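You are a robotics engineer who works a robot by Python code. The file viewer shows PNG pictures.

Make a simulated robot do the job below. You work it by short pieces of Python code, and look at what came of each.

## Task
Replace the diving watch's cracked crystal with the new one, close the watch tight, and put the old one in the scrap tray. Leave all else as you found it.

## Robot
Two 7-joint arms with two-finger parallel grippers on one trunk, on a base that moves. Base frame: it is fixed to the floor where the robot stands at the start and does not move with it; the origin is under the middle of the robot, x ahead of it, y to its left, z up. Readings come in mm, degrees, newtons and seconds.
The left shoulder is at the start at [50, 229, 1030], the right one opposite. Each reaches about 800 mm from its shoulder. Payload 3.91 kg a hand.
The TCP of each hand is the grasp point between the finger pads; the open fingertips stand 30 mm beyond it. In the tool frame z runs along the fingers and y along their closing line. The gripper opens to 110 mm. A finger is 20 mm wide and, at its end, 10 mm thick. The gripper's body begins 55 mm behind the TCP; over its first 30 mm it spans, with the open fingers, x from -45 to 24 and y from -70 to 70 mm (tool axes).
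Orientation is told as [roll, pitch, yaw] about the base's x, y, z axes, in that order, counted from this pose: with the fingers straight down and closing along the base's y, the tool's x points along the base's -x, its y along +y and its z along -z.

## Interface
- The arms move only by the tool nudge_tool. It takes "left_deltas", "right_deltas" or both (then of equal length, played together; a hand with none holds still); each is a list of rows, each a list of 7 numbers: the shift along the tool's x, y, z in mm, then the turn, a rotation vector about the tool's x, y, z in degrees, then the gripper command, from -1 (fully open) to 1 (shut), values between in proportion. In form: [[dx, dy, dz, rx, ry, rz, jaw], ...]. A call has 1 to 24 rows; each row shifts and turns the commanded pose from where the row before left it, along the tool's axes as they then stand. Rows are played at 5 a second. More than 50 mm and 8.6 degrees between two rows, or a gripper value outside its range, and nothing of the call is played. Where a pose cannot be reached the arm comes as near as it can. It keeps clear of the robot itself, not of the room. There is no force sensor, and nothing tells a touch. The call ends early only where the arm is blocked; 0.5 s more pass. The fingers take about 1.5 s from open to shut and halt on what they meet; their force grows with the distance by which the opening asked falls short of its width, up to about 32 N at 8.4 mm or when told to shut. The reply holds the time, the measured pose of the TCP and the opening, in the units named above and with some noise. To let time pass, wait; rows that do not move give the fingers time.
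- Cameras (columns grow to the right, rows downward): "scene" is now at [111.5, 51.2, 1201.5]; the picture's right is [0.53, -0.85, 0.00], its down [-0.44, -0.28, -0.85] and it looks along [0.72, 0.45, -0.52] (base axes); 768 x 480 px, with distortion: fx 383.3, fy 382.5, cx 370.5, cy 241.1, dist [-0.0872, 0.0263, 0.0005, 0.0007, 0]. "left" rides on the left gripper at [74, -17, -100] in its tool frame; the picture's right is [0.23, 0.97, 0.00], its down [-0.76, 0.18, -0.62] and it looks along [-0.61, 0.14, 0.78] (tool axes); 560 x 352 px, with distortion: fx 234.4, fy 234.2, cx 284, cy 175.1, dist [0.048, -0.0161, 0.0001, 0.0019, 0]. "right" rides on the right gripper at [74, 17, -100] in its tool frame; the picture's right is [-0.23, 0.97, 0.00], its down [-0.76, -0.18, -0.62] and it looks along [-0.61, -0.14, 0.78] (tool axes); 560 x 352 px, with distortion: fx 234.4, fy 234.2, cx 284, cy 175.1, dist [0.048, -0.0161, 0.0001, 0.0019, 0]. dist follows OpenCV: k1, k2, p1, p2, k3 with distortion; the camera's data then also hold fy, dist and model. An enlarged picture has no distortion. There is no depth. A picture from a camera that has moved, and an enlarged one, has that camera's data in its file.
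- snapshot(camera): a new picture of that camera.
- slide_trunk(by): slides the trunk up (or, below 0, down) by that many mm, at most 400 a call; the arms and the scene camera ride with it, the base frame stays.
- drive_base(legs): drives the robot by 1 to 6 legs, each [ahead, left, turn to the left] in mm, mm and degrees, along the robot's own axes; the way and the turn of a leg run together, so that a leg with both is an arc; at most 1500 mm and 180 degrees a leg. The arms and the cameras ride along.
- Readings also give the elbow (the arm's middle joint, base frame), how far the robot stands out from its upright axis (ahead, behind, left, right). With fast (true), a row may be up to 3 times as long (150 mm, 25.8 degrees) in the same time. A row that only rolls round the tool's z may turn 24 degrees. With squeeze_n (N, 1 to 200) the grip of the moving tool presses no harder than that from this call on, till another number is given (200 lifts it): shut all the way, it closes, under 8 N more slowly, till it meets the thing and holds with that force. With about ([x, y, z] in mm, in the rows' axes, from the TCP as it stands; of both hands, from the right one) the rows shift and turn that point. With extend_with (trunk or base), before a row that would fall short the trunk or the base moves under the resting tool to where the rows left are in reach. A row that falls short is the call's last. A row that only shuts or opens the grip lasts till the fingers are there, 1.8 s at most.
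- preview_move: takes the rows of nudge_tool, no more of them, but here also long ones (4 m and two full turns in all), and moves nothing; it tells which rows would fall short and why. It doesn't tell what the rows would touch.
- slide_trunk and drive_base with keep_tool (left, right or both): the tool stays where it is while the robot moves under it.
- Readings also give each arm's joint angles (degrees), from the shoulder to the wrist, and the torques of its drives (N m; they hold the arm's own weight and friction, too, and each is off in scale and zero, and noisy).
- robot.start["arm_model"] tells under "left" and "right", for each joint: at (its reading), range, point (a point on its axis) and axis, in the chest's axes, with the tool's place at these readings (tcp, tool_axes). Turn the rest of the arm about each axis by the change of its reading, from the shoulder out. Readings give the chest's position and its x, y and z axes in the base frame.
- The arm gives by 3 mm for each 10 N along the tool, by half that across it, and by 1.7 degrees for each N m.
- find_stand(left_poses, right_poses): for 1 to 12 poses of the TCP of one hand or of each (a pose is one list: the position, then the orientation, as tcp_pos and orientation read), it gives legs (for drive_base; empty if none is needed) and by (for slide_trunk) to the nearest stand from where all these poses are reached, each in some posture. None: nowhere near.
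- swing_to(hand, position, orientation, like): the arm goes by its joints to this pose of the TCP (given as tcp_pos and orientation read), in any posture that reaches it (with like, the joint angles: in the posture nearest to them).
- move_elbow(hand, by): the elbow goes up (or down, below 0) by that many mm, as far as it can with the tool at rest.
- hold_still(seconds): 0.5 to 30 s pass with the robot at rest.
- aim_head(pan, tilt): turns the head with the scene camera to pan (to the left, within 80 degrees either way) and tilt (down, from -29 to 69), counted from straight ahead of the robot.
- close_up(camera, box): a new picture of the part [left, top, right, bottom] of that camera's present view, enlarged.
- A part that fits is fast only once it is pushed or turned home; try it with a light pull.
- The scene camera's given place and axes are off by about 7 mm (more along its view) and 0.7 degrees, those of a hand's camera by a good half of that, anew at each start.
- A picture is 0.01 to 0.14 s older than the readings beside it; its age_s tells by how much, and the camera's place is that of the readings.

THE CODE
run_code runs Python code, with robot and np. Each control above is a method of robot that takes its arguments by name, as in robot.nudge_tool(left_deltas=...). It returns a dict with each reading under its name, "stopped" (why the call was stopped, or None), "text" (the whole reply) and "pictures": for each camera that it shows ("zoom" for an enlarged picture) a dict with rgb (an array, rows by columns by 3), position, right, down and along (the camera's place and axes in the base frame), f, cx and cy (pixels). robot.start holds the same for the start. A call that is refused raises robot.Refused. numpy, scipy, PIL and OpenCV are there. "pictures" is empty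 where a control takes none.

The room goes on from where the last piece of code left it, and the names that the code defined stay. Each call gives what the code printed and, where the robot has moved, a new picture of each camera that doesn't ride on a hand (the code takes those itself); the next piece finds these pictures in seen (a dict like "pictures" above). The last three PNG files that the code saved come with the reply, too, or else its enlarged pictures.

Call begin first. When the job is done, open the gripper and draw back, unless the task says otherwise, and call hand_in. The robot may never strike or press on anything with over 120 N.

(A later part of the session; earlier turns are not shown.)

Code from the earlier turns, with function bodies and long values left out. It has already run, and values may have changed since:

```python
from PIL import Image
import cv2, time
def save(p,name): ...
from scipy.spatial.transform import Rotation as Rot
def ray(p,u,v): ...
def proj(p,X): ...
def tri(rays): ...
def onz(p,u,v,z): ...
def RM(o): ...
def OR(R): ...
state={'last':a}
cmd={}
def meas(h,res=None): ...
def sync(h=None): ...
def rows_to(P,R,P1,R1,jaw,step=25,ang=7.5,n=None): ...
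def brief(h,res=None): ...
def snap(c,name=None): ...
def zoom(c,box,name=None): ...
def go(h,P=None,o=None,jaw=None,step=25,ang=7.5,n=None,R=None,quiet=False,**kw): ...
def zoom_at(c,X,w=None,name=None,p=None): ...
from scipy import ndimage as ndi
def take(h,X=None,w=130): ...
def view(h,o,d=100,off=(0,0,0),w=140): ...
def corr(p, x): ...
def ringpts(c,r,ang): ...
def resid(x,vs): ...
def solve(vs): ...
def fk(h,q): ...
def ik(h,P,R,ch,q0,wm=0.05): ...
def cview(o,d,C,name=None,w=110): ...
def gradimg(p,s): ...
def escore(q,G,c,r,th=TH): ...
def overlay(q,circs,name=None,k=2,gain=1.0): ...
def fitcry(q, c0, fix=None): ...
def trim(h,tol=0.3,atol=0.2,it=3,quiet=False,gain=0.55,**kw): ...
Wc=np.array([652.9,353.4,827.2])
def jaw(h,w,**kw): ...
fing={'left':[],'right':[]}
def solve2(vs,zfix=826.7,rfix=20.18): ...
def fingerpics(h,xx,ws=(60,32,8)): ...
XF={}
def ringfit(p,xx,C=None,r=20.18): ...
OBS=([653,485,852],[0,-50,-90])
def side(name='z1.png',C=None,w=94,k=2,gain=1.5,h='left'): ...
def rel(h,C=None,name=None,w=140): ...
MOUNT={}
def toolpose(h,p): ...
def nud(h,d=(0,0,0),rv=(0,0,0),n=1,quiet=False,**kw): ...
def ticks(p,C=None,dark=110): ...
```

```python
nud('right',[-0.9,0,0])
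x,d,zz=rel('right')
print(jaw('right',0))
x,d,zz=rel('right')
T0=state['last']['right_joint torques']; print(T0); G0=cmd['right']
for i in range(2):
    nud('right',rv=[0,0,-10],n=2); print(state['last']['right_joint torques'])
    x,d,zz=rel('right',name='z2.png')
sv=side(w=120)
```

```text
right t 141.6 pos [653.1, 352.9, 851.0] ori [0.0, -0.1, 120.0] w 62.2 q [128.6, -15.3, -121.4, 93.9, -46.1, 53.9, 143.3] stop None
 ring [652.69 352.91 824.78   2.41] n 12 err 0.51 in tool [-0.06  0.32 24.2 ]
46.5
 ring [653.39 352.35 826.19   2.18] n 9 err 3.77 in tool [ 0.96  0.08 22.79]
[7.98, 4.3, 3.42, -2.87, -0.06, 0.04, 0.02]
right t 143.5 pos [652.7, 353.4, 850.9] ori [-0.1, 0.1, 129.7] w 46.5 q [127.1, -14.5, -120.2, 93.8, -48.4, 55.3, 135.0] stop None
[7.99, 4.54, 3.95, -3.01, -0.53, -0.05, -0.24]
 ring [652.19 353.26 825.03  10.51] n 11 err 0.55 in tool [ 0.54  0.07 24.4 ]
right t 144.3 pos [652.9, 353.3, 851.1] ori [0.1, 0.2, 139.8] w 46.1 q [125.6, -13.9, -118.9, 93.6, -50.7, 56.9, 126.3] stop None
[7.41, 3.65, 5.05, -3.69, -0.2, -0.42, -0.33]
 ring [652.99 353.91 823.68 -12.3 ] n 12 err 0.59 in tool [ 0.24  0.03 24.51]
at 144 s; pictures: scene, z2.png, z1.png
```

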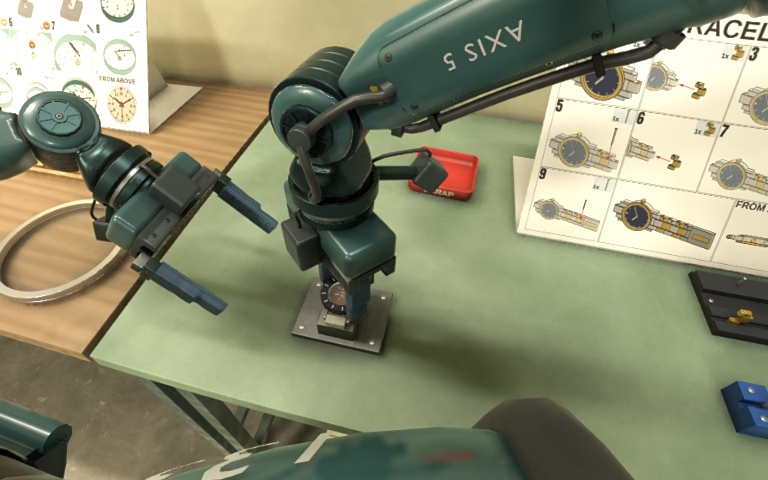

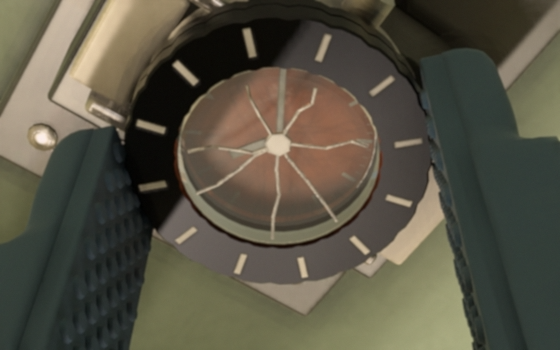

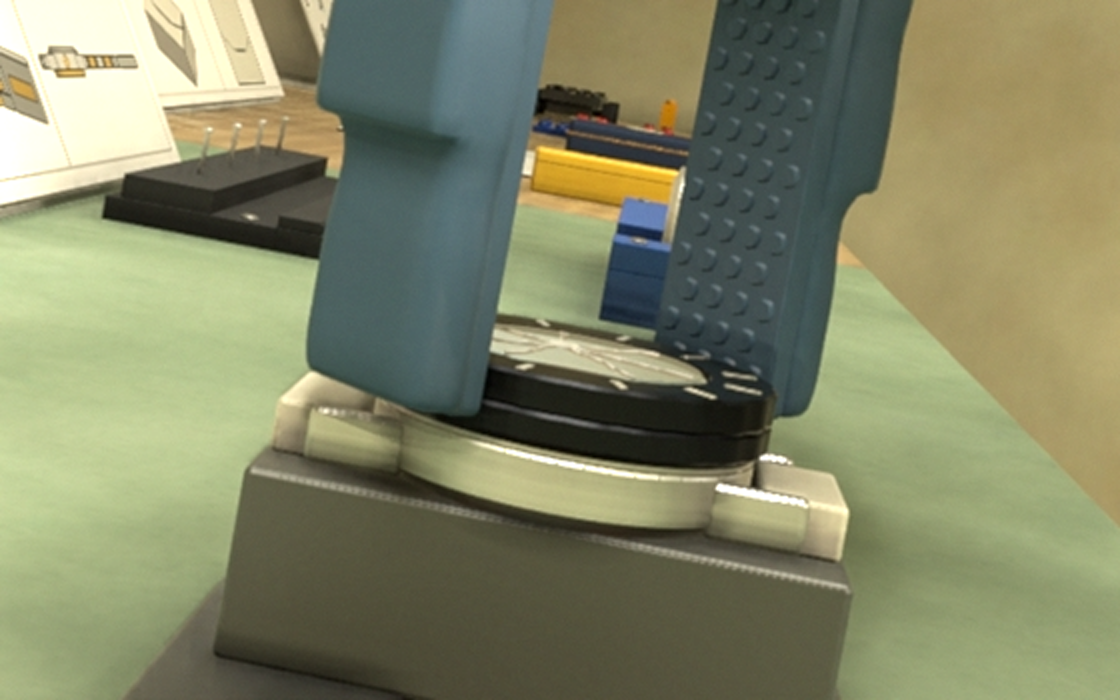

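```python
track={'hand':20.0,'bez':17.7,'ph':-12.3}
def turn(step,up=0,h='right',name=None,n=None):
    nud(h,[0,0,-up],rv=[0,0,-step],n=n or max(1,int(np.ceil(abs(step)/7.5))),quiet=True)
    res=state['last']; track['hand']+=step
    try:
        import io,contextlib
        with contextlib.redirect_stdout(io.StringIO()): x,d,zz=rel(h,name=name)
        exp=track['bez']+step
        dd=(x[3]-exp+22)%30-22 if step>0 else (x[3]-exp+8)%30-8
        track['bez']=exp+dd
        print(f"hand {track['hand']:.0f} bez {track['bez']:.1f} lag {track['hand']+2.4-track['bez']:.1f} tool {d.round(2)} z {x[2]:.1f} pos {res[h+'_tcp_pos']} w {res[h+'_width']} T {res[h+'_joint torques']} q7 {res[h+'_joint angles'][6]}")
    except Exception as e:
        print('no ring',e); track['bez']+=step
for i in range(5): turn(10,name='z2.png')
sv=side(w=120)
```

```text
hand 30 bez 27.7 lag 4.7 tool [2.700e-01 1.000e-02 2.448e+01] z 825.3 pos [652.6, 353.1, 851.2] w 46.1 T [8.02, 3.04, 4.23, -2.52, 0.04, 0.04, -0.18] q7 117.8
hand 40 bez 37.7 lag 4.7 tool [ 0.24  0.   24.54] z 824.8 pos [652.1, 354.8, 852.2] w 46.1 T [7.9, 4.16, 4.35, -2.85, -0.16, -0.02, -0.03] q7 108.9
hand 50 bez 47.7 lag 4.7 tool [2.800e-01 2.000e-02 2.447e+01] z 824.3 pos [652.0, 354.8, 852.5] w 46.1 T [8.06, 3.89, 4.77, -3.02, -0.18, -0.04, -0.04] q7 99.9
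hand 60 bez 57.8 lag 4.6 tool [ 2.20e-01 -2.00e-02  2.46e+01] z 824.7 pos [652.1, 354.8, 852.2] w 46.1 T [7.97, 3.56, 4.71, -2.45, -0.18, 0.07, -0.12] q7 90.8
hand 70 bez 68.2 lag 4.2 tool [ 0.06 -0.03 24.86] z 823.8 pos [652.1, 354.8, 852.2] w 46.1 T [8.33, 3.52, 4.45, -2.56, -0.26, 0.07, -0.1] q7 81.3
at 148 s; pictures: scene, z2.png, z1.png
```

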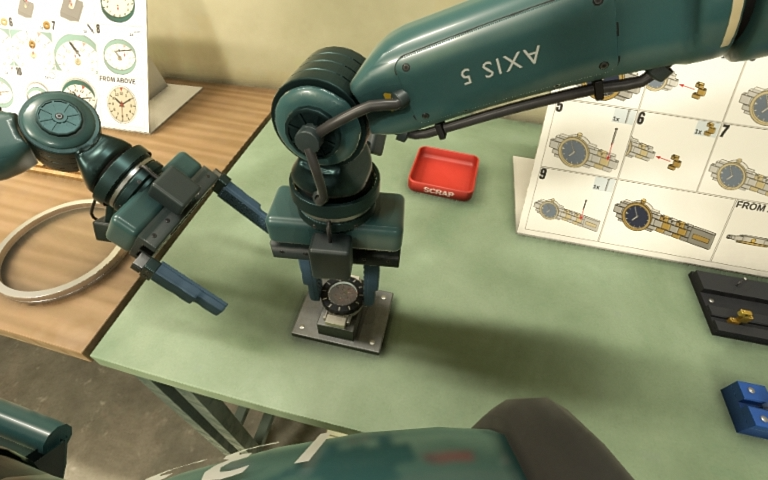

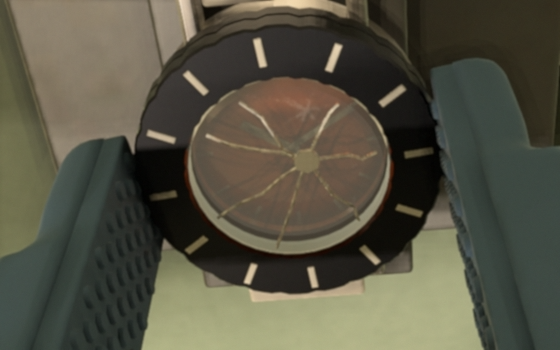

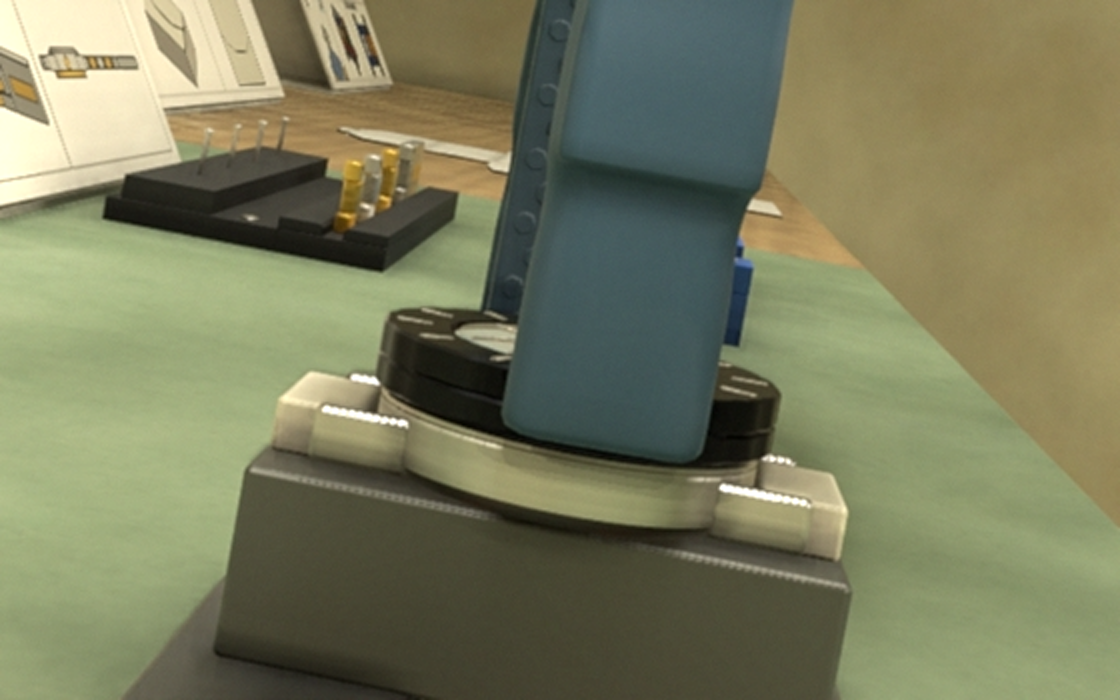

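```python
for i in range(4): turn(20,up=0.05,name='z2.png')
sv150=side('z0.png',w=94)
for i in range(4): turn(20,up=0.05,name='z2.png')
sv=side(w=94)
```

```text
hand 90 bez 88.1 lag 4.3 tool [ 0.11 -0.03 24.82] z 823.9 pos [652.6, 353.5, 851.2] w 46.1 T [8.04, 3.5, 4.78, -2.83, -0.45, -0.04, -0.03] q7 62.5
hand 110 bez 108.2 lag 4.2 tool [ 1.700e-01 -2.000e-02  2.474e+01] z 824.7 pos [652.2, 352.2, 851.0] w 46.1 T [8.28, 2.99, 5.45, -1.96, -0.25, -0.05, -0.04] q7 43.8
hand 130 bez 128.1 lag 4.3 tool [1.000e-01 1.000e-02 2.489e+01] z 823.8 pos [652.2, 352.2, 851.0] w 46.1 T [8.32, 2.95, 5.66, -1.98, -0.14, -0.03, -0.07] q7 24.8
hand 150 bez 147.9 lag 4.5 tool [ 0.29  0.   24.55] z 825.7 pos [652.2, 352.2, 851.1] w 46.1 T [8.38, 2.33, 5.42, -1.65, -0.2, 0.06, -0.05] q7 5.6
hand 170 bez 168.1 lag 4.3 tool [ 0.19 -0.05 24.75] z 824.5 pos [652.2, 352.2, 851.1] w 46.1 T [8.52, 2.16, 5.4, -1.42, -0.1, 0.0, -0.08] q7 -13.8
hand 190 bez 188.0 lag 4.4 tool [ 0.31  0.03 24.55] z 825.3 pos [652.2, 352.2, 851.1] w 46.1 T [8.72, 1.86, 5.56, -1.85, -0.19, -0.09, -0.05] q7 -33.6
hand 210 bez 208.0 lag 4.4 tool [ 0.3   0.05 24.54] z 823.9 pos [652.0, 352.2, 851.2] w 46.1 T [8.28, 1.34, 5.98, -1.42, -0.05, -0.04, -0.07] q7 -53.0
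hand 230 bez 228.0 lag 4.4 tool [3.000e-01 2.000e-02 2.452e+01] z 824.6 pos [652.0, 352.2, 851.2] w 46.1 T [8.34, 1.25, 5.81, -1.74, -0.18, 0.04, -0.05] q7 -72.6
at 155 s; pictures: scene, z0.png, z2.png, z1.png
```

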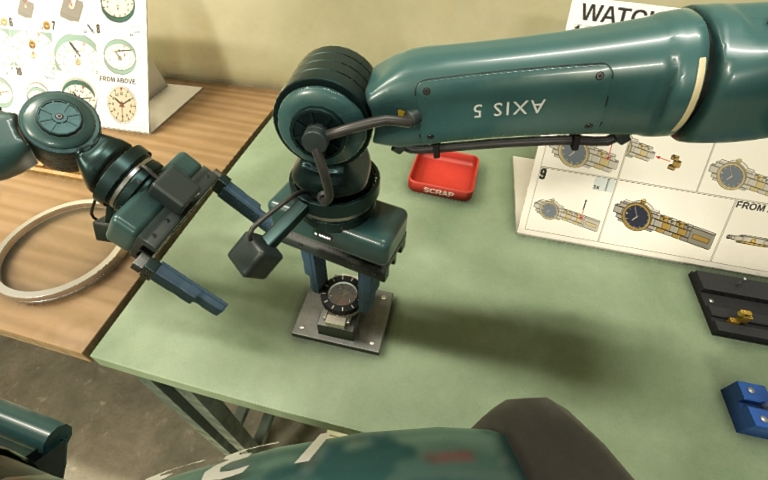

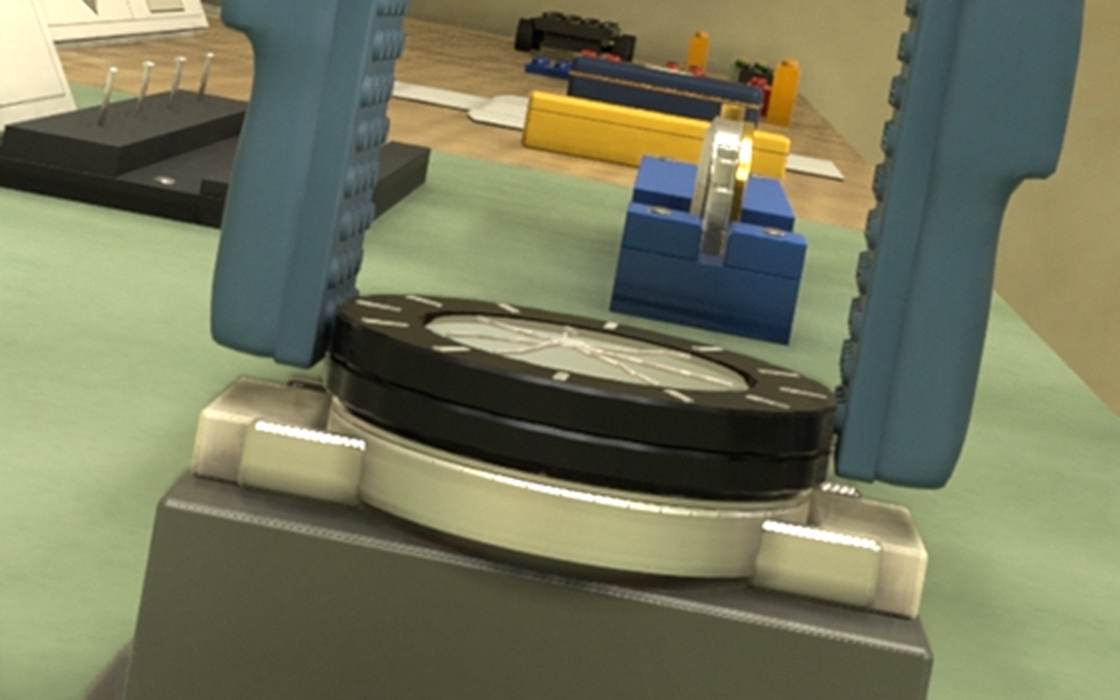

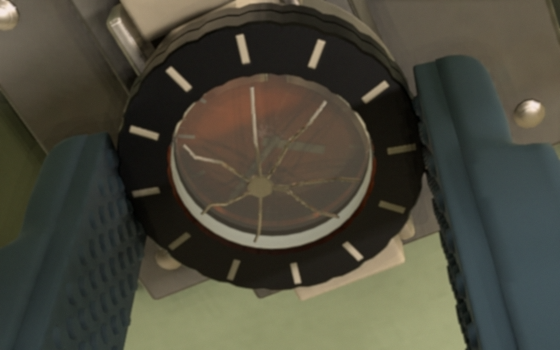

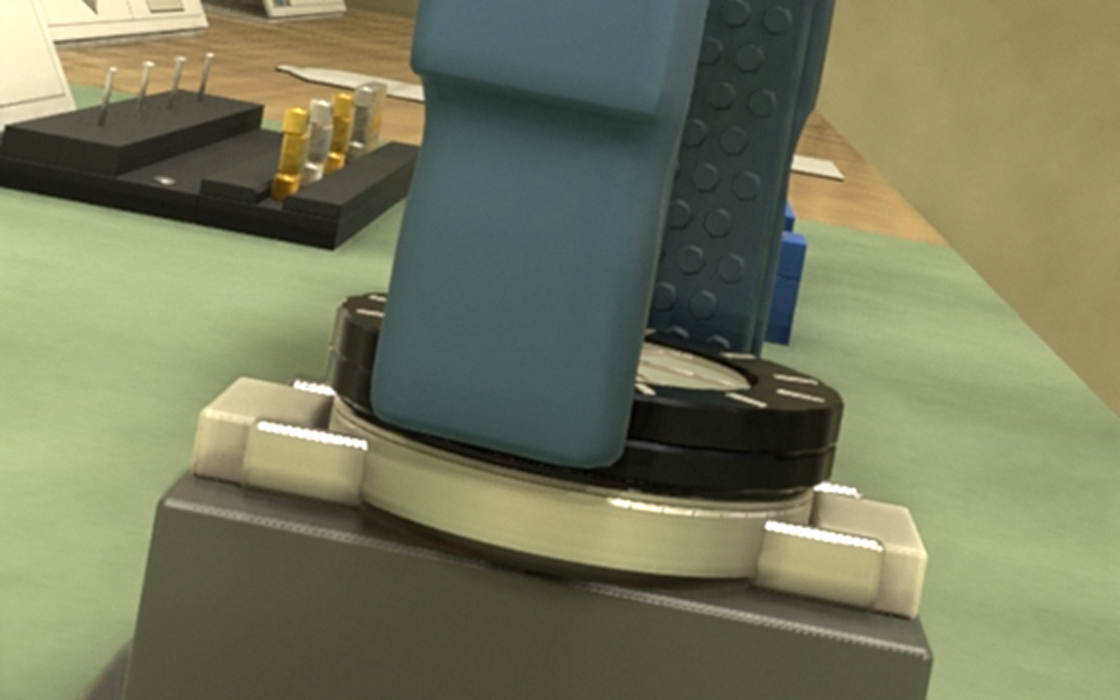

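```python
for i in range(4): turn(20,up=0.05)
s_a=side('z0.png',w=94)
nud('right',[0,0,-1.5]); print(state['last']['right_joint torques'])
x,d,zz=rel('right',name='z2.png')
s_b=side('z1.png',w=94)
```

```text
hand 250 bez 248.0 lag 4.4 tool [ 0.39  0.08 24.44] z 824.5 pos [653.2, 353.6, 852.1] w 46.1 T [9.15, 0.89, 5.68, -1.28, -0.14, -0.16, 0.04] q7 -92.5
hand 270 bez 268.0 lag 4.4 tool [ 0.43  0.11 24.33] z 825.8 pos [652.6, 352.3, 851.9] w 46.1 T [9.07, 0.83, 5.35, 0.08, 0.57, 0.05, 0.03] q7 -112.0
hand 290 bez 288.0 lag 4.4 tool [ 0.53  0.15 24.1 ] z 825.9 pos [652.6, 352.3, 852.0] w 46.1 T [8.0, -0.38, 5.82, -0.08, 0.73, 0.15, -0.11] q7 -131.8
hand 310 bez 307.8 lag 4.6 tool [ 0.55  0.18 24.04] z 825.8 pos [652.6, 352.4, 852.0] w 46.1 T [8.43, -0.63, 6.13, -0.33, 0.7, -0.26, -0.01] q7 -151.4
right t 159.7 pos [652.6, 352.4, 852.0] ori [-0.2, 0.0, 69.9] w 46.1 q [99.0, -5.3, -96.2, 94.1, -81.7, 82.4, -151.5] stop None
[9.01, -0.94, 7.41, -0.17, 0.91, -0.17, -0.05]
 ring [652.32 353.63 825.69   7.79] n 12 err 0.97 in tool [ 0.52  0.15 24.09]
at 160 s; pictures: scene, z0.png, z2.png, z1.png
```

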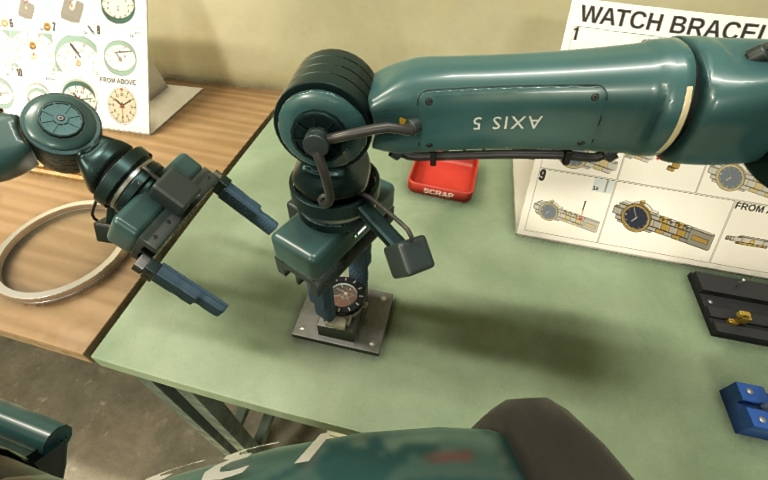

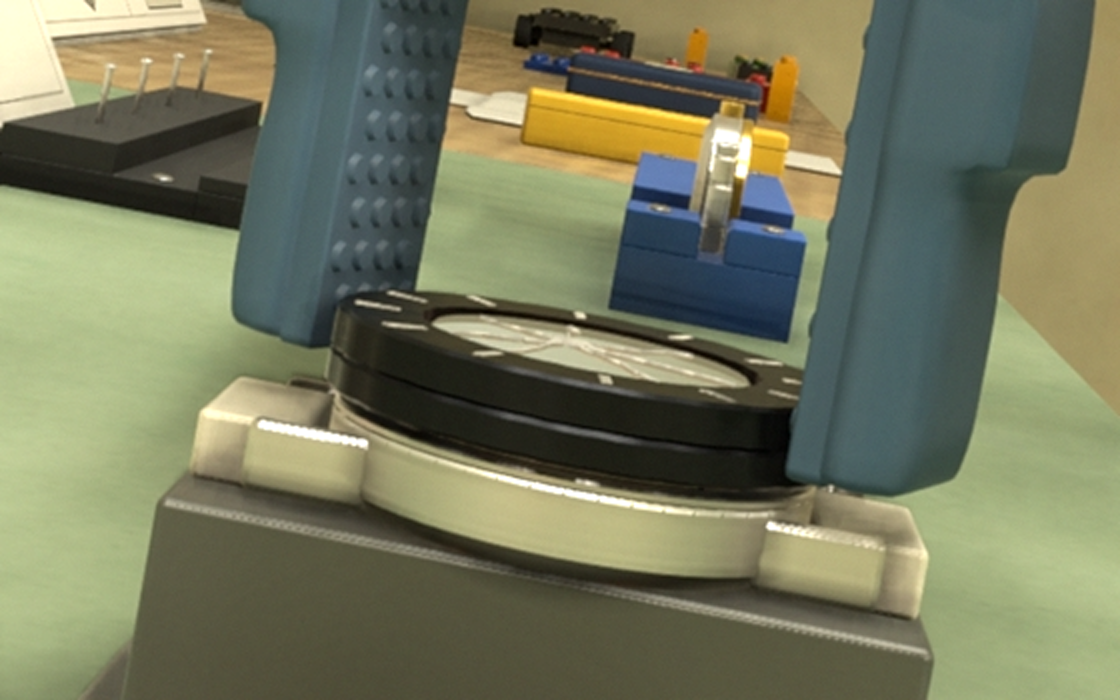

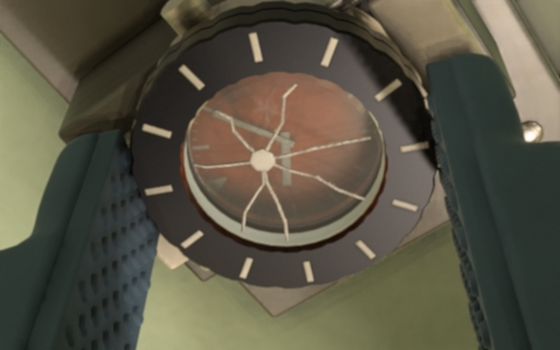

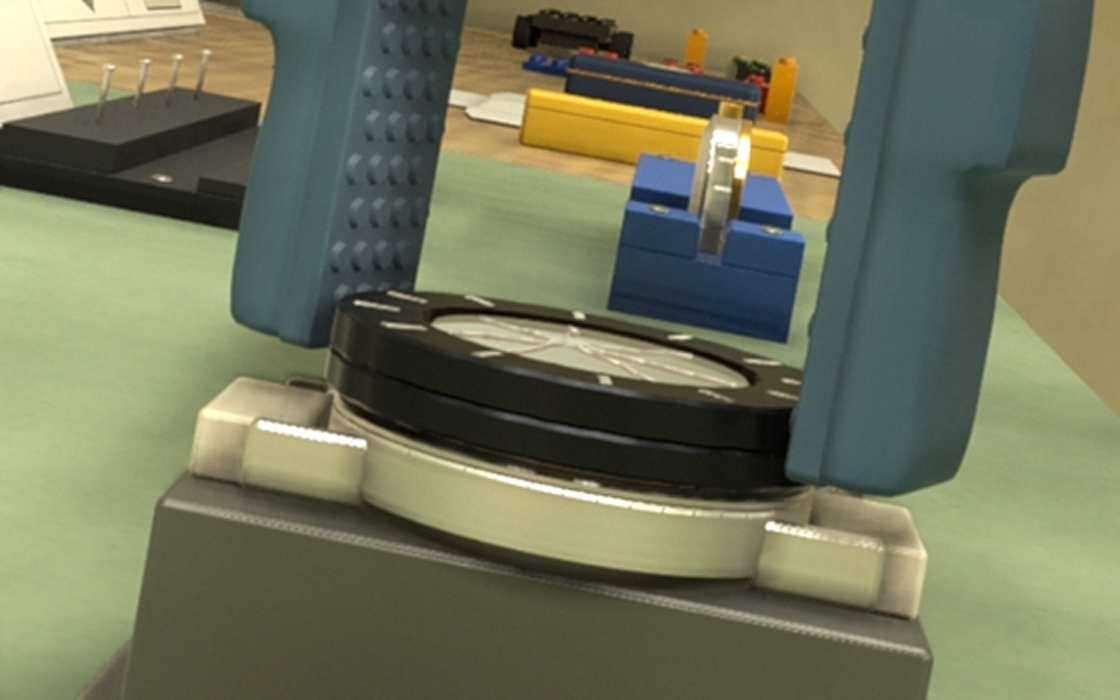

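```python
nud('right',[0,0,1.5])
print(jaw('right',60))
x,d,zz=rel('right')
nud('right',[0,0,-10],n=2)
P,R=cmd['right']
for yw in (-40,-140,-240): go('right',P,[0,0,yw],ang=8.4)
x,d,zz=rel('right')
nud('right',[d[0]-0.2,d[1],d[2]-24.2],n=3)
x,d,zz=rel('right',name='z2.png')
sv=side(w=94)
```

```text
right t 160.0 pos [652.6, 352.3, 852.0] ori [-0.2, -0.1, 69.9] w 46.1 q [99.0, -5.2, -96.2, 94.2, -81.7, 82.4, -151.5] stop None
60.4
 ring [652.57 353.18 826.07   7.76] n 12 err 0.32 in tool [-0.43 -1.02 24.51]
right t 161.4 pos [651.6, 351.3, 860.4] ori [-0.2, -0.1, 69.9] w 60.4 q [99.7, -5.0, -95.2, 94.3, -81.0, 83.1, -151.4] stop None
DEVIATION [-1.1 -0.3 -2.3] 0.2
right t 164.6 pos [651.2, 353.0, 859.1] ori [0.2, 0.0, -39.9] w 60.4 q [107.1, -6.0, -101.0, 94.1, -73.6, 76.4, -43.5] stop None
right t 167.3 pos [651.4, 351.7, 860.6] ori [0.1, 0.1, -140.0] w 60.4 q [116.8, -8.7, -109.7, 94.1, -63.1, 66.6, 52.8] stop None
right t 170.2 pos [650.9, 353.4, 860.5] ori [0.1, 0.1, 120.3] w 60.4 q [130.4, -15.2, -121.0, 94.1, -44.1, 54.5, 142.2] stop None
 ring [652.03 353.29 825.79   7.81] n 12 err 0.6 in tool [ 0.79 -1.3  34.01]
right t 171.1 pos [652.6, 352.5, 852.0] ori [0.1, 0.1, 120.2] w 60.4 q [129.4, -15.9, -122.0, 93.9, -44.7, 53.4, 142.4] stop None
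 ring [650.93 355.13 825.5    7.79] n 9 err 0.52 in tool [ 0.34  0.05 24.14]
at 171 s; pictures: scene, z2.png, z1.png
```

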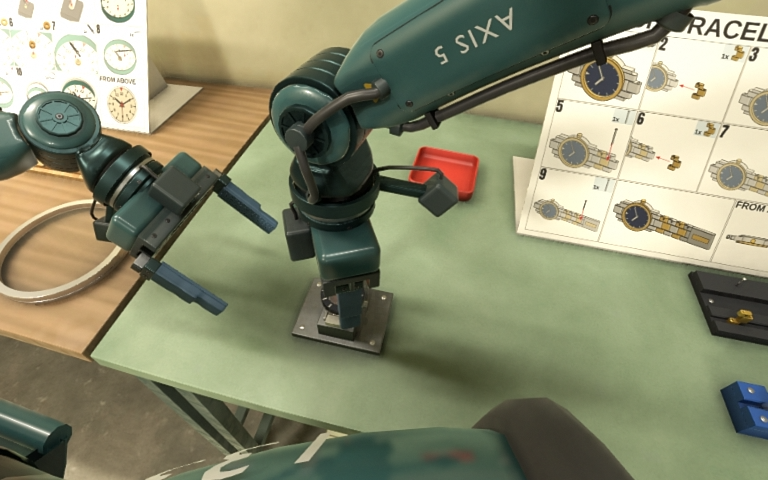

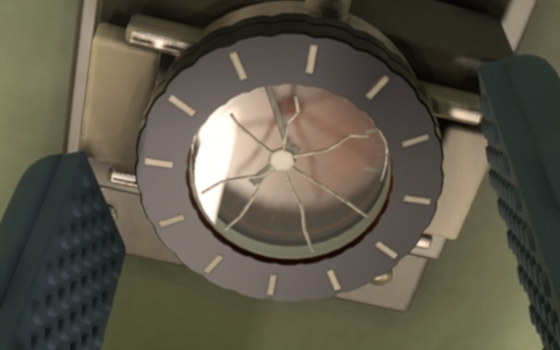

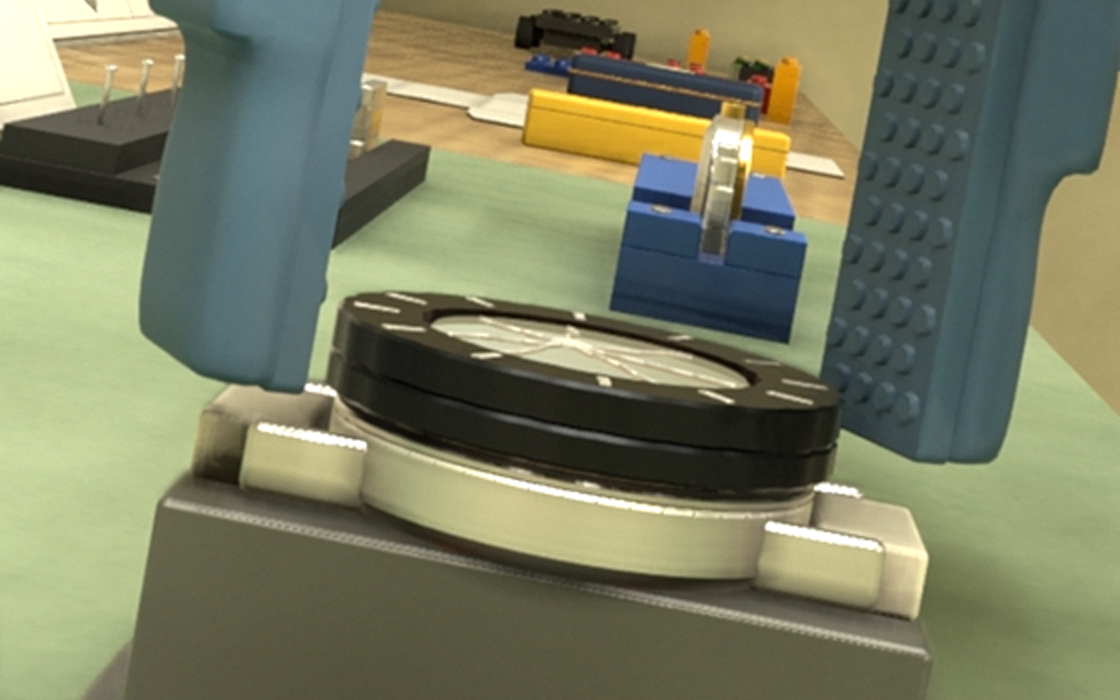

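```python
print(jaw('right',0))
track['hand']=track['bez']-2.4
nud('right',[0,0,-1.2])
ims=[]
def strip(ims,name,cols=2):
    while len(ims)%cols: ims=ims+[np.zeros_like(ims[0])]
    Image.fromarray(np.vstack([np.hstack(ims[i:i+cols]) for i in range(0,len(ims),cols)])).save(name)
def sideim(**kw):
    zz=side(None,**kw); return np.clip(zz['rgb']*1.5,0,255).astype(np.uint8)[::-1,::-1]
for i in range(6):
    turn(25,up=0.06); ims.append(sideim())
strip(ims,'z1.png')
```

```text
46.1
right t 172.8 pos [652.6, 352.4, 852.5] ori [0.1, 0.1, 120.2] w 46.1 q [129.5, -15.8, -122.0, 93.9, -44.6, 53.5, 142.4] stop None
DEVIATION [-2.5  0.4  0.2] 0.4
hand 330 bez 332.9 lag -0.2 tool [2.200e-01 1.000e-02 2.431e+01] z 826.8 pos [651.2, 353.8, 853.0] w 46.1 T [8.35, 4.65, 4.38, -3.07, -0.27, 0.08, 0.0] q7 121.9
hand 355 bez 357.9 lag -0.1 tool [ 1.000e-01 -2.000e-02  2.457e+01] z 825.8 pos [651.3, 353.9, 853.2] w 46.1 T [8.71, 4.07, 4.55, -2.79, -0.34, 0.09, -0.08] q7 99.6
DEVIATION [-2.5  0.5  0.1] 0.2
hand 380 bez 382.7 lag 0.1 tool [4.000e-02 1.000e-02 2.462e+01] z 826.4 pos [651.2, 353.9, 853.1] w 46.1 T [8.43, 3.37, 4.97, -2.79, -0.25, -0.23, 0.04] q7 76.8
DEVIATION [-2.5  0.4 -0.2] 0.2
hand 405 bez 407.8 lag 0.0 tool [ 1.100e-01 -1.000e-02  2.459e+01] z 824.1 pos [651.2, 353.8, 852.8] w 46.1 T [8.25, 3.27, 5.58, -2.29, -0.02, -0.04, 0.01] q7 53.4
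DEVIATION [-2.5  0.5  0.1] 0.1
hand 430 bez 432.8 lag -0.0 tool [1.90e-01 1.00e-02 2.45e+01] z 825.9 pos [651.2, 353.9, 853.2] w 46.1 T [9.03, 2.59, 5.58, -2.3, -0.24, -0.05, -0.05] q7 29.6
DEVIATION [-2.5  0.5 -0.4] 0.4
hand 455 bez 457.8 lag -0.0 tool [2.600e-01 2.000e-02 2.437e+01] z 826.4 pos [651.2, 353.9, 852.7] w 46.1 T [8.88, 2.06, 5.68, -2.08, -0.28, 0.04, -0.07] q7 5.4
at 180 s; pictures: scene, z1.png
```

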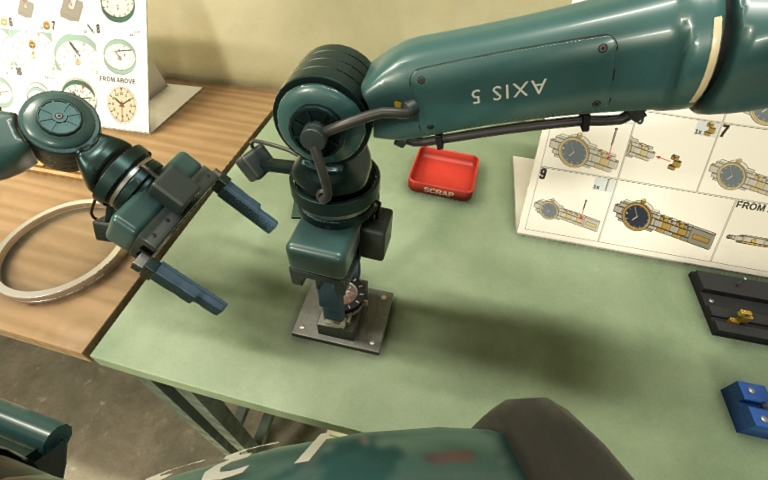

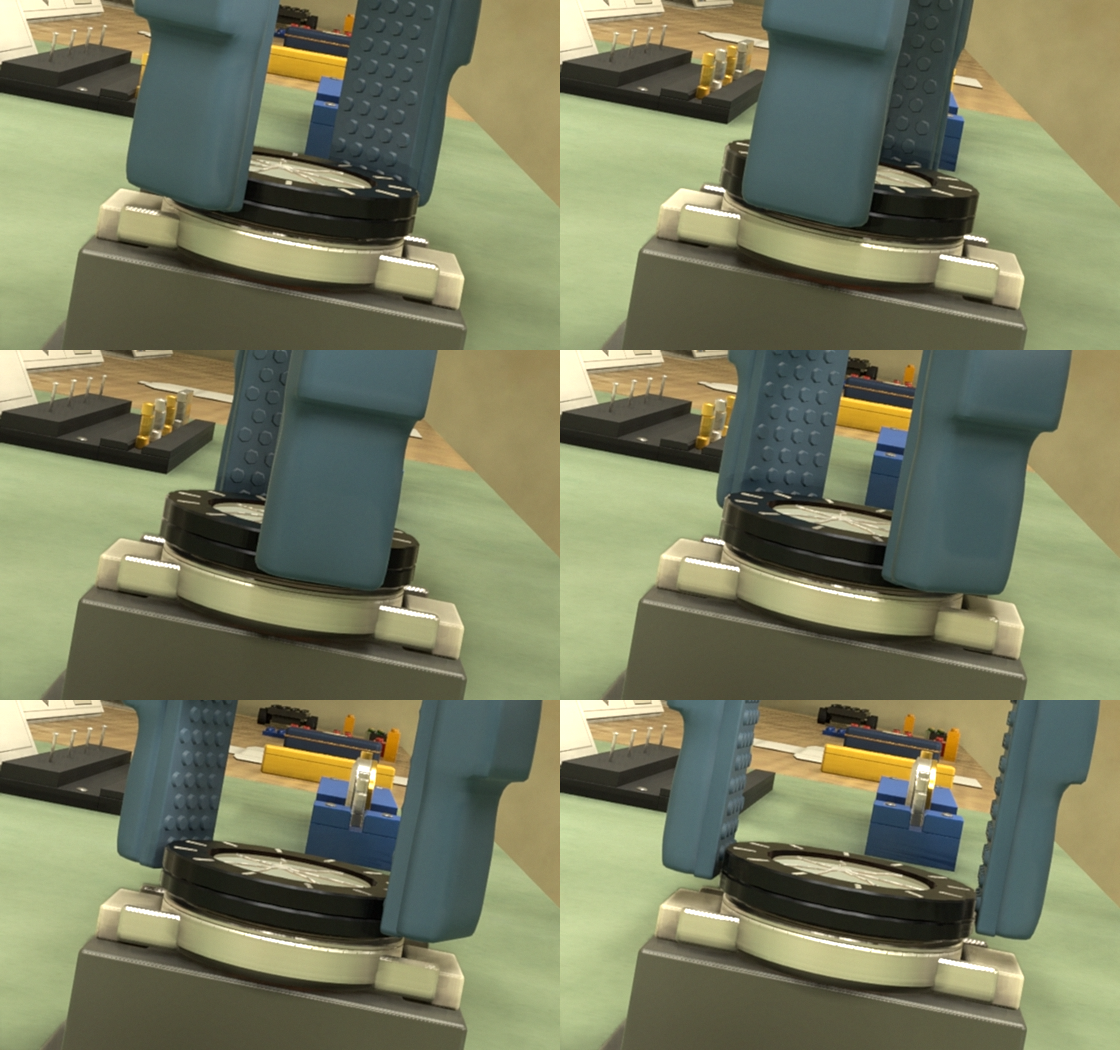

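```python
def flip(zz): return np.clip(zz['rgb']*1.5,0,255).astype(np.uint8)[::-1,::-1]
ref=flip(sv)
def shift(a,b,box,m=12):
    x0,y0,x1,y1=box; A=a.astype(np.float32)[y0:y1,x0:x1]; B=b.astype(np.float32)[y0-m:y1+m,x0-m:x1+m]
    r=cv2.matchTemplate(B,A,cv2.TM_CCOEFF_NORMED); j,i=np.unravel_index(r.argmax(),r.shape)
    def sub(l,c,rr): return 0.5*(l-rr)/(l-2*c+rr)
    try: return np.array([i-m+sub(*r[j,i-1:i+2]),j-m+sub(*r[j-1:j+2,i])])
    except: return np.array([i-m,j-m],float)
BX=dict(holder=(66,232,112,280),lugL=(122,208,186,232),lugR=(378,256,444,276))
def caseshift(im):
    h=shift(ref,im,BX['holder']); return [((shift(ref,im,BX[k])-h)/5.4).round(2) for k in ('lugL','lugR')]
for im in [flip(sv150),flip(s_a),flip(s_b)]+ims: print(caseshift(im))
now=sideim()
crop=lambda im:cv2.resize(im[120:330,60:490],None,fx=2.5,fy=2.5,interpolation=cv2.INTER_CUBIC)
strip([crop(ref),crop(now)],'z1.png',1)
```

```text
[array([-0.34, -0.17]), array([-0.39, -0.16])]
[array([ 0.17, -0.21]), array([ 0.1 , -0.08])]
[array([ 0.1, -0.2]), array([ 0.08, -0.05])]
[array([-0.8 , -0.91]), array([-0.59, -1.05])]
[array([-0.61, -1.05]), array([-0.51, -1.11])]
[array([-0.51, -0.95]), array([-0.48, -1.  ])]
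[array([-0.54, -0.61]), array([-0.96,  0.1 ])]
[array([-0.59, -0.96]), array([-0.59, -0.81])]
[array([-0.62, -0.41]), array([-0.78, -0.46])]
at 180 s; pictures: z1.png
```

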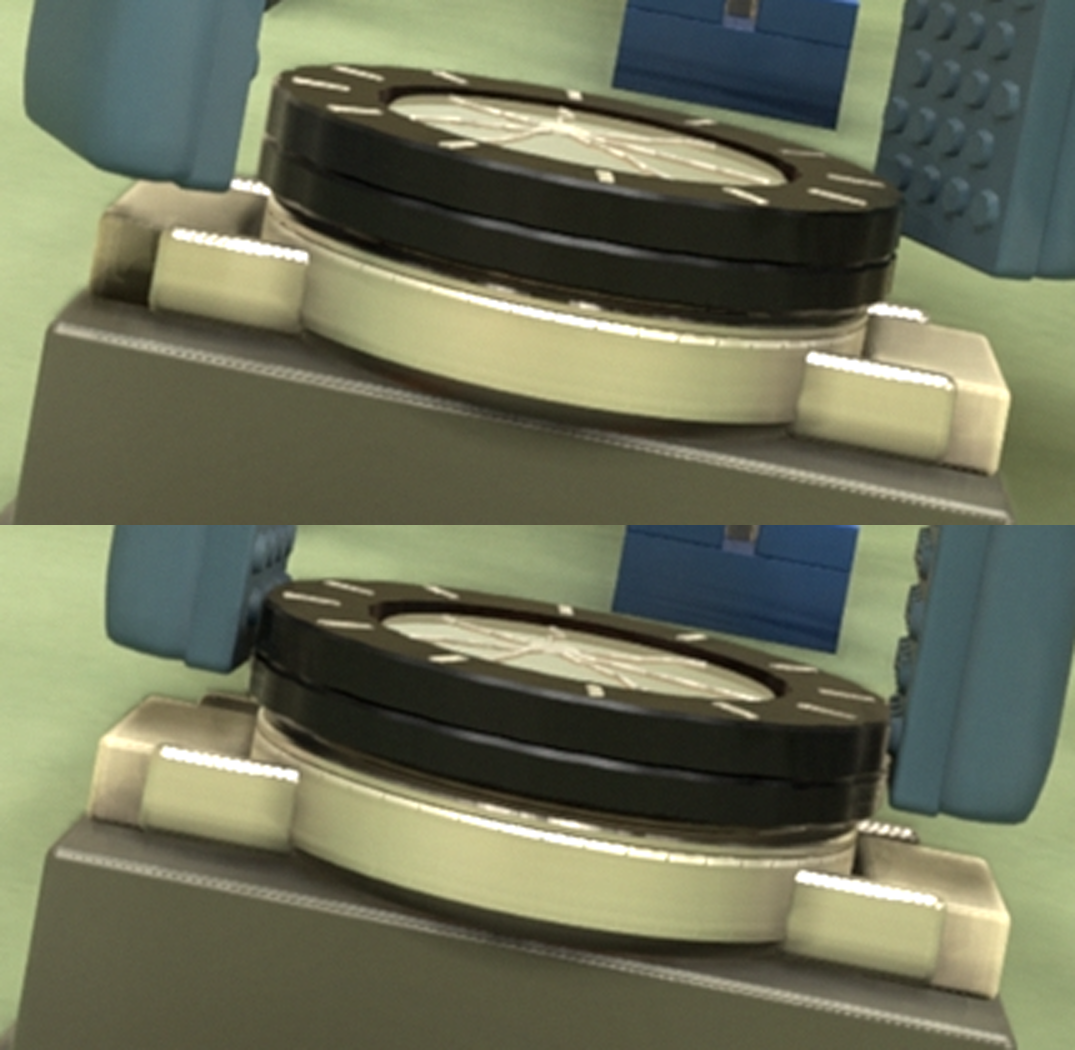

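```python
ims=[]
for i in range(6):
    turn(26,up=0.06); ims.append(sideim()); print('   case',caseshift(ims[-1]))
strip(ims,'z1.png')
```

```text
DEVIATION [-2.6  0.5 -0.2] 0.1
hand 481 bez 483.8 lag 0.0 tool [ 0.14 -0.03 24.6 ] z 825.9 pos [651.1, 353.9, 853.0] w 46.1 T [8.23, 2.37, 5.96, -1.9, -0.21, -0.06, -0.04] q7 -19.6
   case [array([-0.79, -0.68]), array([-0.5 , -0.65])]
DEVIATION [-2.6  0.5 -0.2] 0.3
hand 507 bez 509.8 lag -0.0 tool [ 0.26  0.05 24.4 ] z 826.0 pos [651.1, 353.9, 853.1] w 46.1 T [9.02, 1.83, 6.05, -1.85, -0.31, -0.01, -0.02] q7 -45.3
   case [array([-1.01, -0.04]), array([-0.49, -0.63])]
hand 533 bez 535.8 lag -0.1 tool [ 0.28  0.06 24.28] z 825.9 pos [652.5, 352.7, 853.1] w 46.1 T [9.23, 1.43, 5.85, -2.01, -0.19, -0.01, -0.08] q7 -70.8
   case [array([-0.55, -1.15]), array([-0.59, -1.07])]
hand 559 bez 561.8 lag -0.1 tool [ 0.22 -0.   24.51] z 826.1 pos [653.2, 352.6, 851.3] w 46.1 T [8.58, 1.08, 6.08, -1.12, -0.24, -0.03, -0.16] q7 -96.6
   case [array([-0.41, -0.59]), array([-0.59, -0.59])]
DEVIATION [-0.6 -0.8 -2.3] 0.2
hand 585 bez 587.9 lag -0.1 tool [ 0.29  0.08 24.32] z 825.7 pos [653.1, 352.6, 851.1] w 46.1 T [8.48, 1.07, 5.61, -1.13, -0.19, 0.07, -0.12] q7 -122.2
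   case [array([-0.6 , -0.33]), array([-0.61, -0.32])]
hand 611 bez 614.0 lag -0.2 tool [ 0.4   0.14 24.07] z 827.5 pos [652.7, 352.5, 851.8] w 46.1 T [8.88, 1.02, 5.99, -1.0, -0.13, -0.08, -0.08] q7 -148.4
   case [array([ 0.06, -0.76]), array([-0.03, -0.77])]
at 187 s; pictures: scene, z1.png
```

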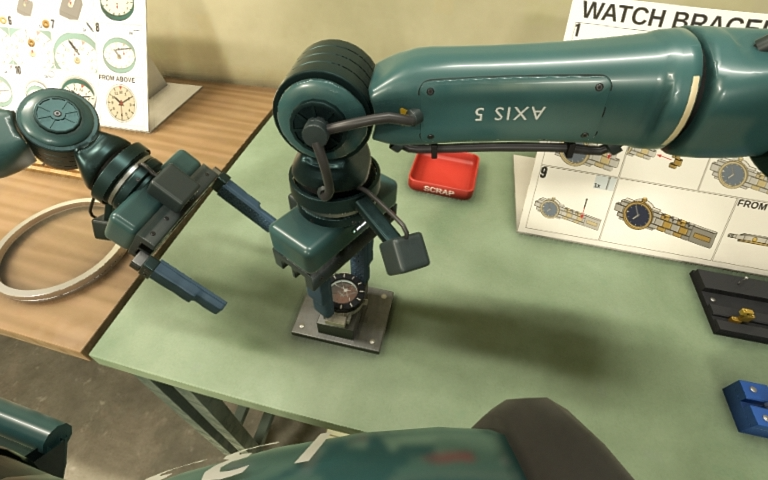

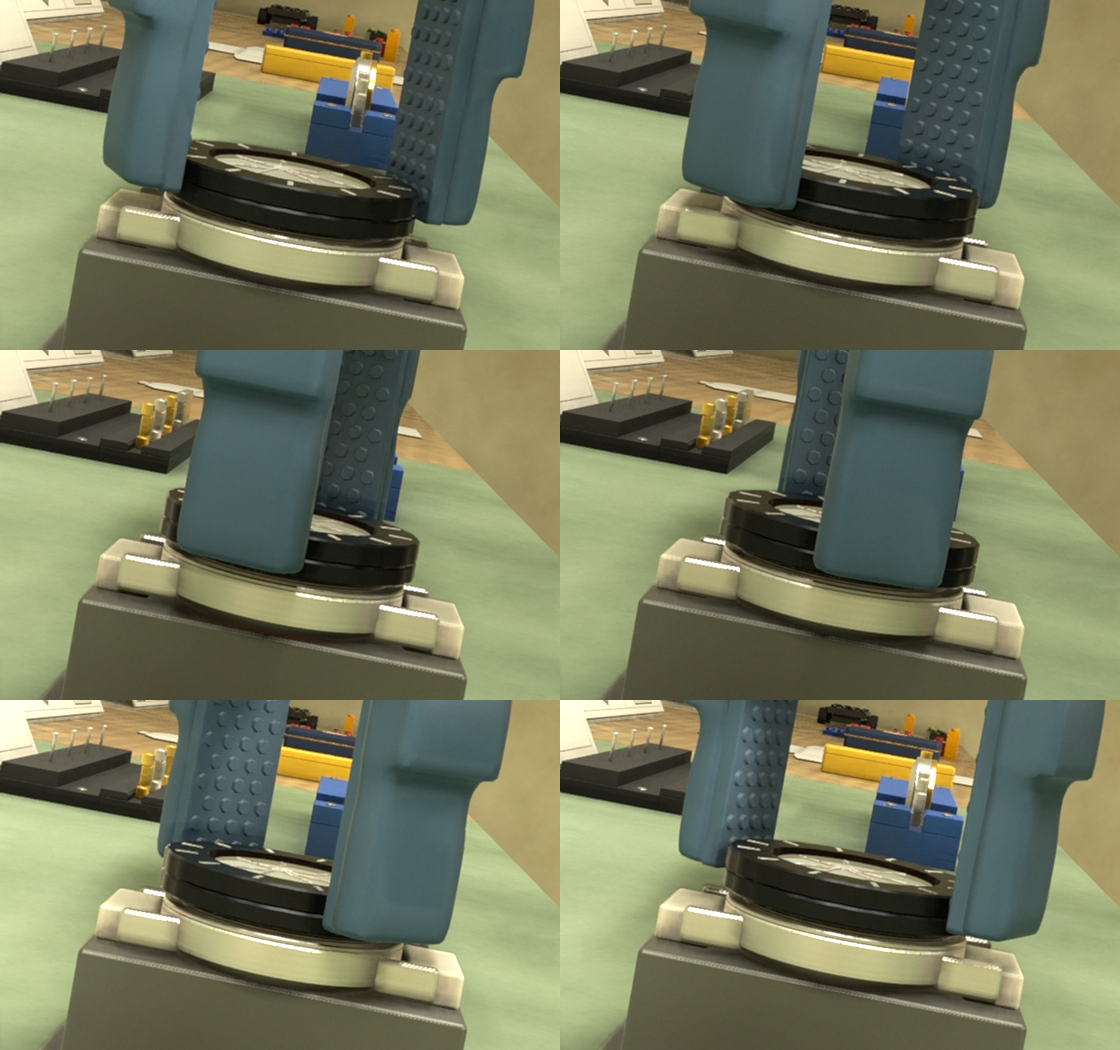

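```python
def align(h='right',tz=24.2,tx=0.2,it=3,tol=0.35,C=None):
    for i in range(it):
        x,d,zz=rel(h,C)
        e=np.array([d[0]-tx,d[1],d[2]-tz])
        if np.abs(e).max()<tol: break
        nud(h,e,n=max(1,int(abs(e[2])/4)),quiet=True)
    else: x,d,zz=rel(h,C)
    return x,d,zz
def rewind(yaws):
    print('open',jaw('right',60))
    nud('right',[0,0,-10],n=2,quiet=True)
    P,R=cmd['right']
    for yw in yaws: go('right',P,[0,0,yw],ang=8.4,quiet=True)
    brief('right')
    x,d,zz=rel('right')
    nud('right',[d[0]-0.2,d[1],0],quiet=True)
    return align()
nud('right',[0,0,0.9]); print(caseshift(sideim()))
x,d,zz=rewind((-40,-140,-240))
im=sideim(); print(caseshift(im)); ims=[im]
print(jaw('right',0)); track['hand']=track['bez']-2.4
nud('right',[0,0,-0.7])
for i in range(5):
    turn(25,up=0.05); ims.append(sideim()); print('   case',caseshift(ims[-1]))
strip(ims,'z1.png')
```

```text
right t 186.9 pos [652.7, 352.5, 851.7] ori [0.0, 0.1, 66.5] w 46.1 q [99.8, -5.2, -96.0, 93.8, -80.5, 82.5, -148.3] stop None
[array([ 0.07, -0.76]), array([-0.05, -0.82])]
open 60.1
DEVIATION [-1.9 -1.2 -1.3] 0.1
DEVIATION [-2.2 -1.2 -0.8] 0.2
DEVIATION [-2.4 -1.4 -1.4] 0.2
right t 197.0 pos [651.3, 352.0, 861.2] ori [0.1, -0.1, 120.1] w 60.1 q [129.5, -14.6, -120.7, 94.0, -45.1, 54.9, 142.7] stop None
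 ring [651.31 353.45 826.25  13.94] n 12 err 0.58 in tool [ 0.15 -0.19 33.52]
DEVIATION [-2.5 -1.7 -1.5] 0.3
 ring [651.25 353.39 826.21  13.95] n 12 err 0.56 in tool [ 0.11 -0.15 33.44]
 ring [652.44 353.35 825.65  13.95] n 10 err 0.69 in tool [ 0.39 -0.32 24.45]
[array([-0.34, -0.06]), array([-0.37, -0.1 ])]
46.9
right t 199.8 pos [652.6, 352.7, 852.9] ori [0.0, -0.2, 120.3] w 46.9 q [128.7, -15.2, -121.5, 93.8, -45.6, 54.0, 142.7] stop None
hand 637 bez 638.9 lag 0.2 tool [ 0.29  0.03 24.42] z 827.3 pos [652.6, 352.7, 853.2] w 46.9 T [8.46, 4.69, 3.63, -3.43, -0.12, 0.03, -0.04] q7 121.0
   case [array([-0.62, -0.76]), array([-0.48, -0.81])]
hand 662 bez 663.9 lag 0.1 tool [2.100e-01 1.000e-02 2.462e+01] z 826.2 pos [652.7, 352.3, 852.9] w 46.9 T [8.11, 4.16, 4.01, -2.59, -0.36, 0.25, -0.07] q7 98.8
   case [array([-0.38, -0.61]), array([-0.72, -0.61])]
hand 687 bez 688.7 lag 0.3 tool [1.700e-01 2.000e-02 2.463e+01] z 826.3 pos [652.7, 352.7, 853.0] w 46.9 T [8.53, 3.53, 5.22, -2.99, -0.16, 0.2, -0.07] q7 76.2
   case [array([-0.61, -0.63]), array([-0.54, -0.66])]
hand 712 bez 713.9 lag 0.1 tool [-0.13 -0.   25.25] z 825.8 pos [652.1, 352.7, 853.3] w 46.9 T [8.32, 3.47, 5.19, -2.05, -0.21, 0.08, -0.13] q7 52.8
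   case [array([-0.17, -0.78]), array([-0.31,  0.07])]
hand 737 bez 738.8 lag 0.2 tool [1.700e-01 2.000e-02 2.478e+01] z 826.0 pos [652.4, 353.6, 852.8] w 46.9 T [7.93, 2.18, 5.06, -2.29, -0.22, -0.16, 0.04] q7 29.3
   case [array([ 0.06, -0.95]), array([ 0.01, -0.94])]
at 205 s; pictures: scene, z1.png
```

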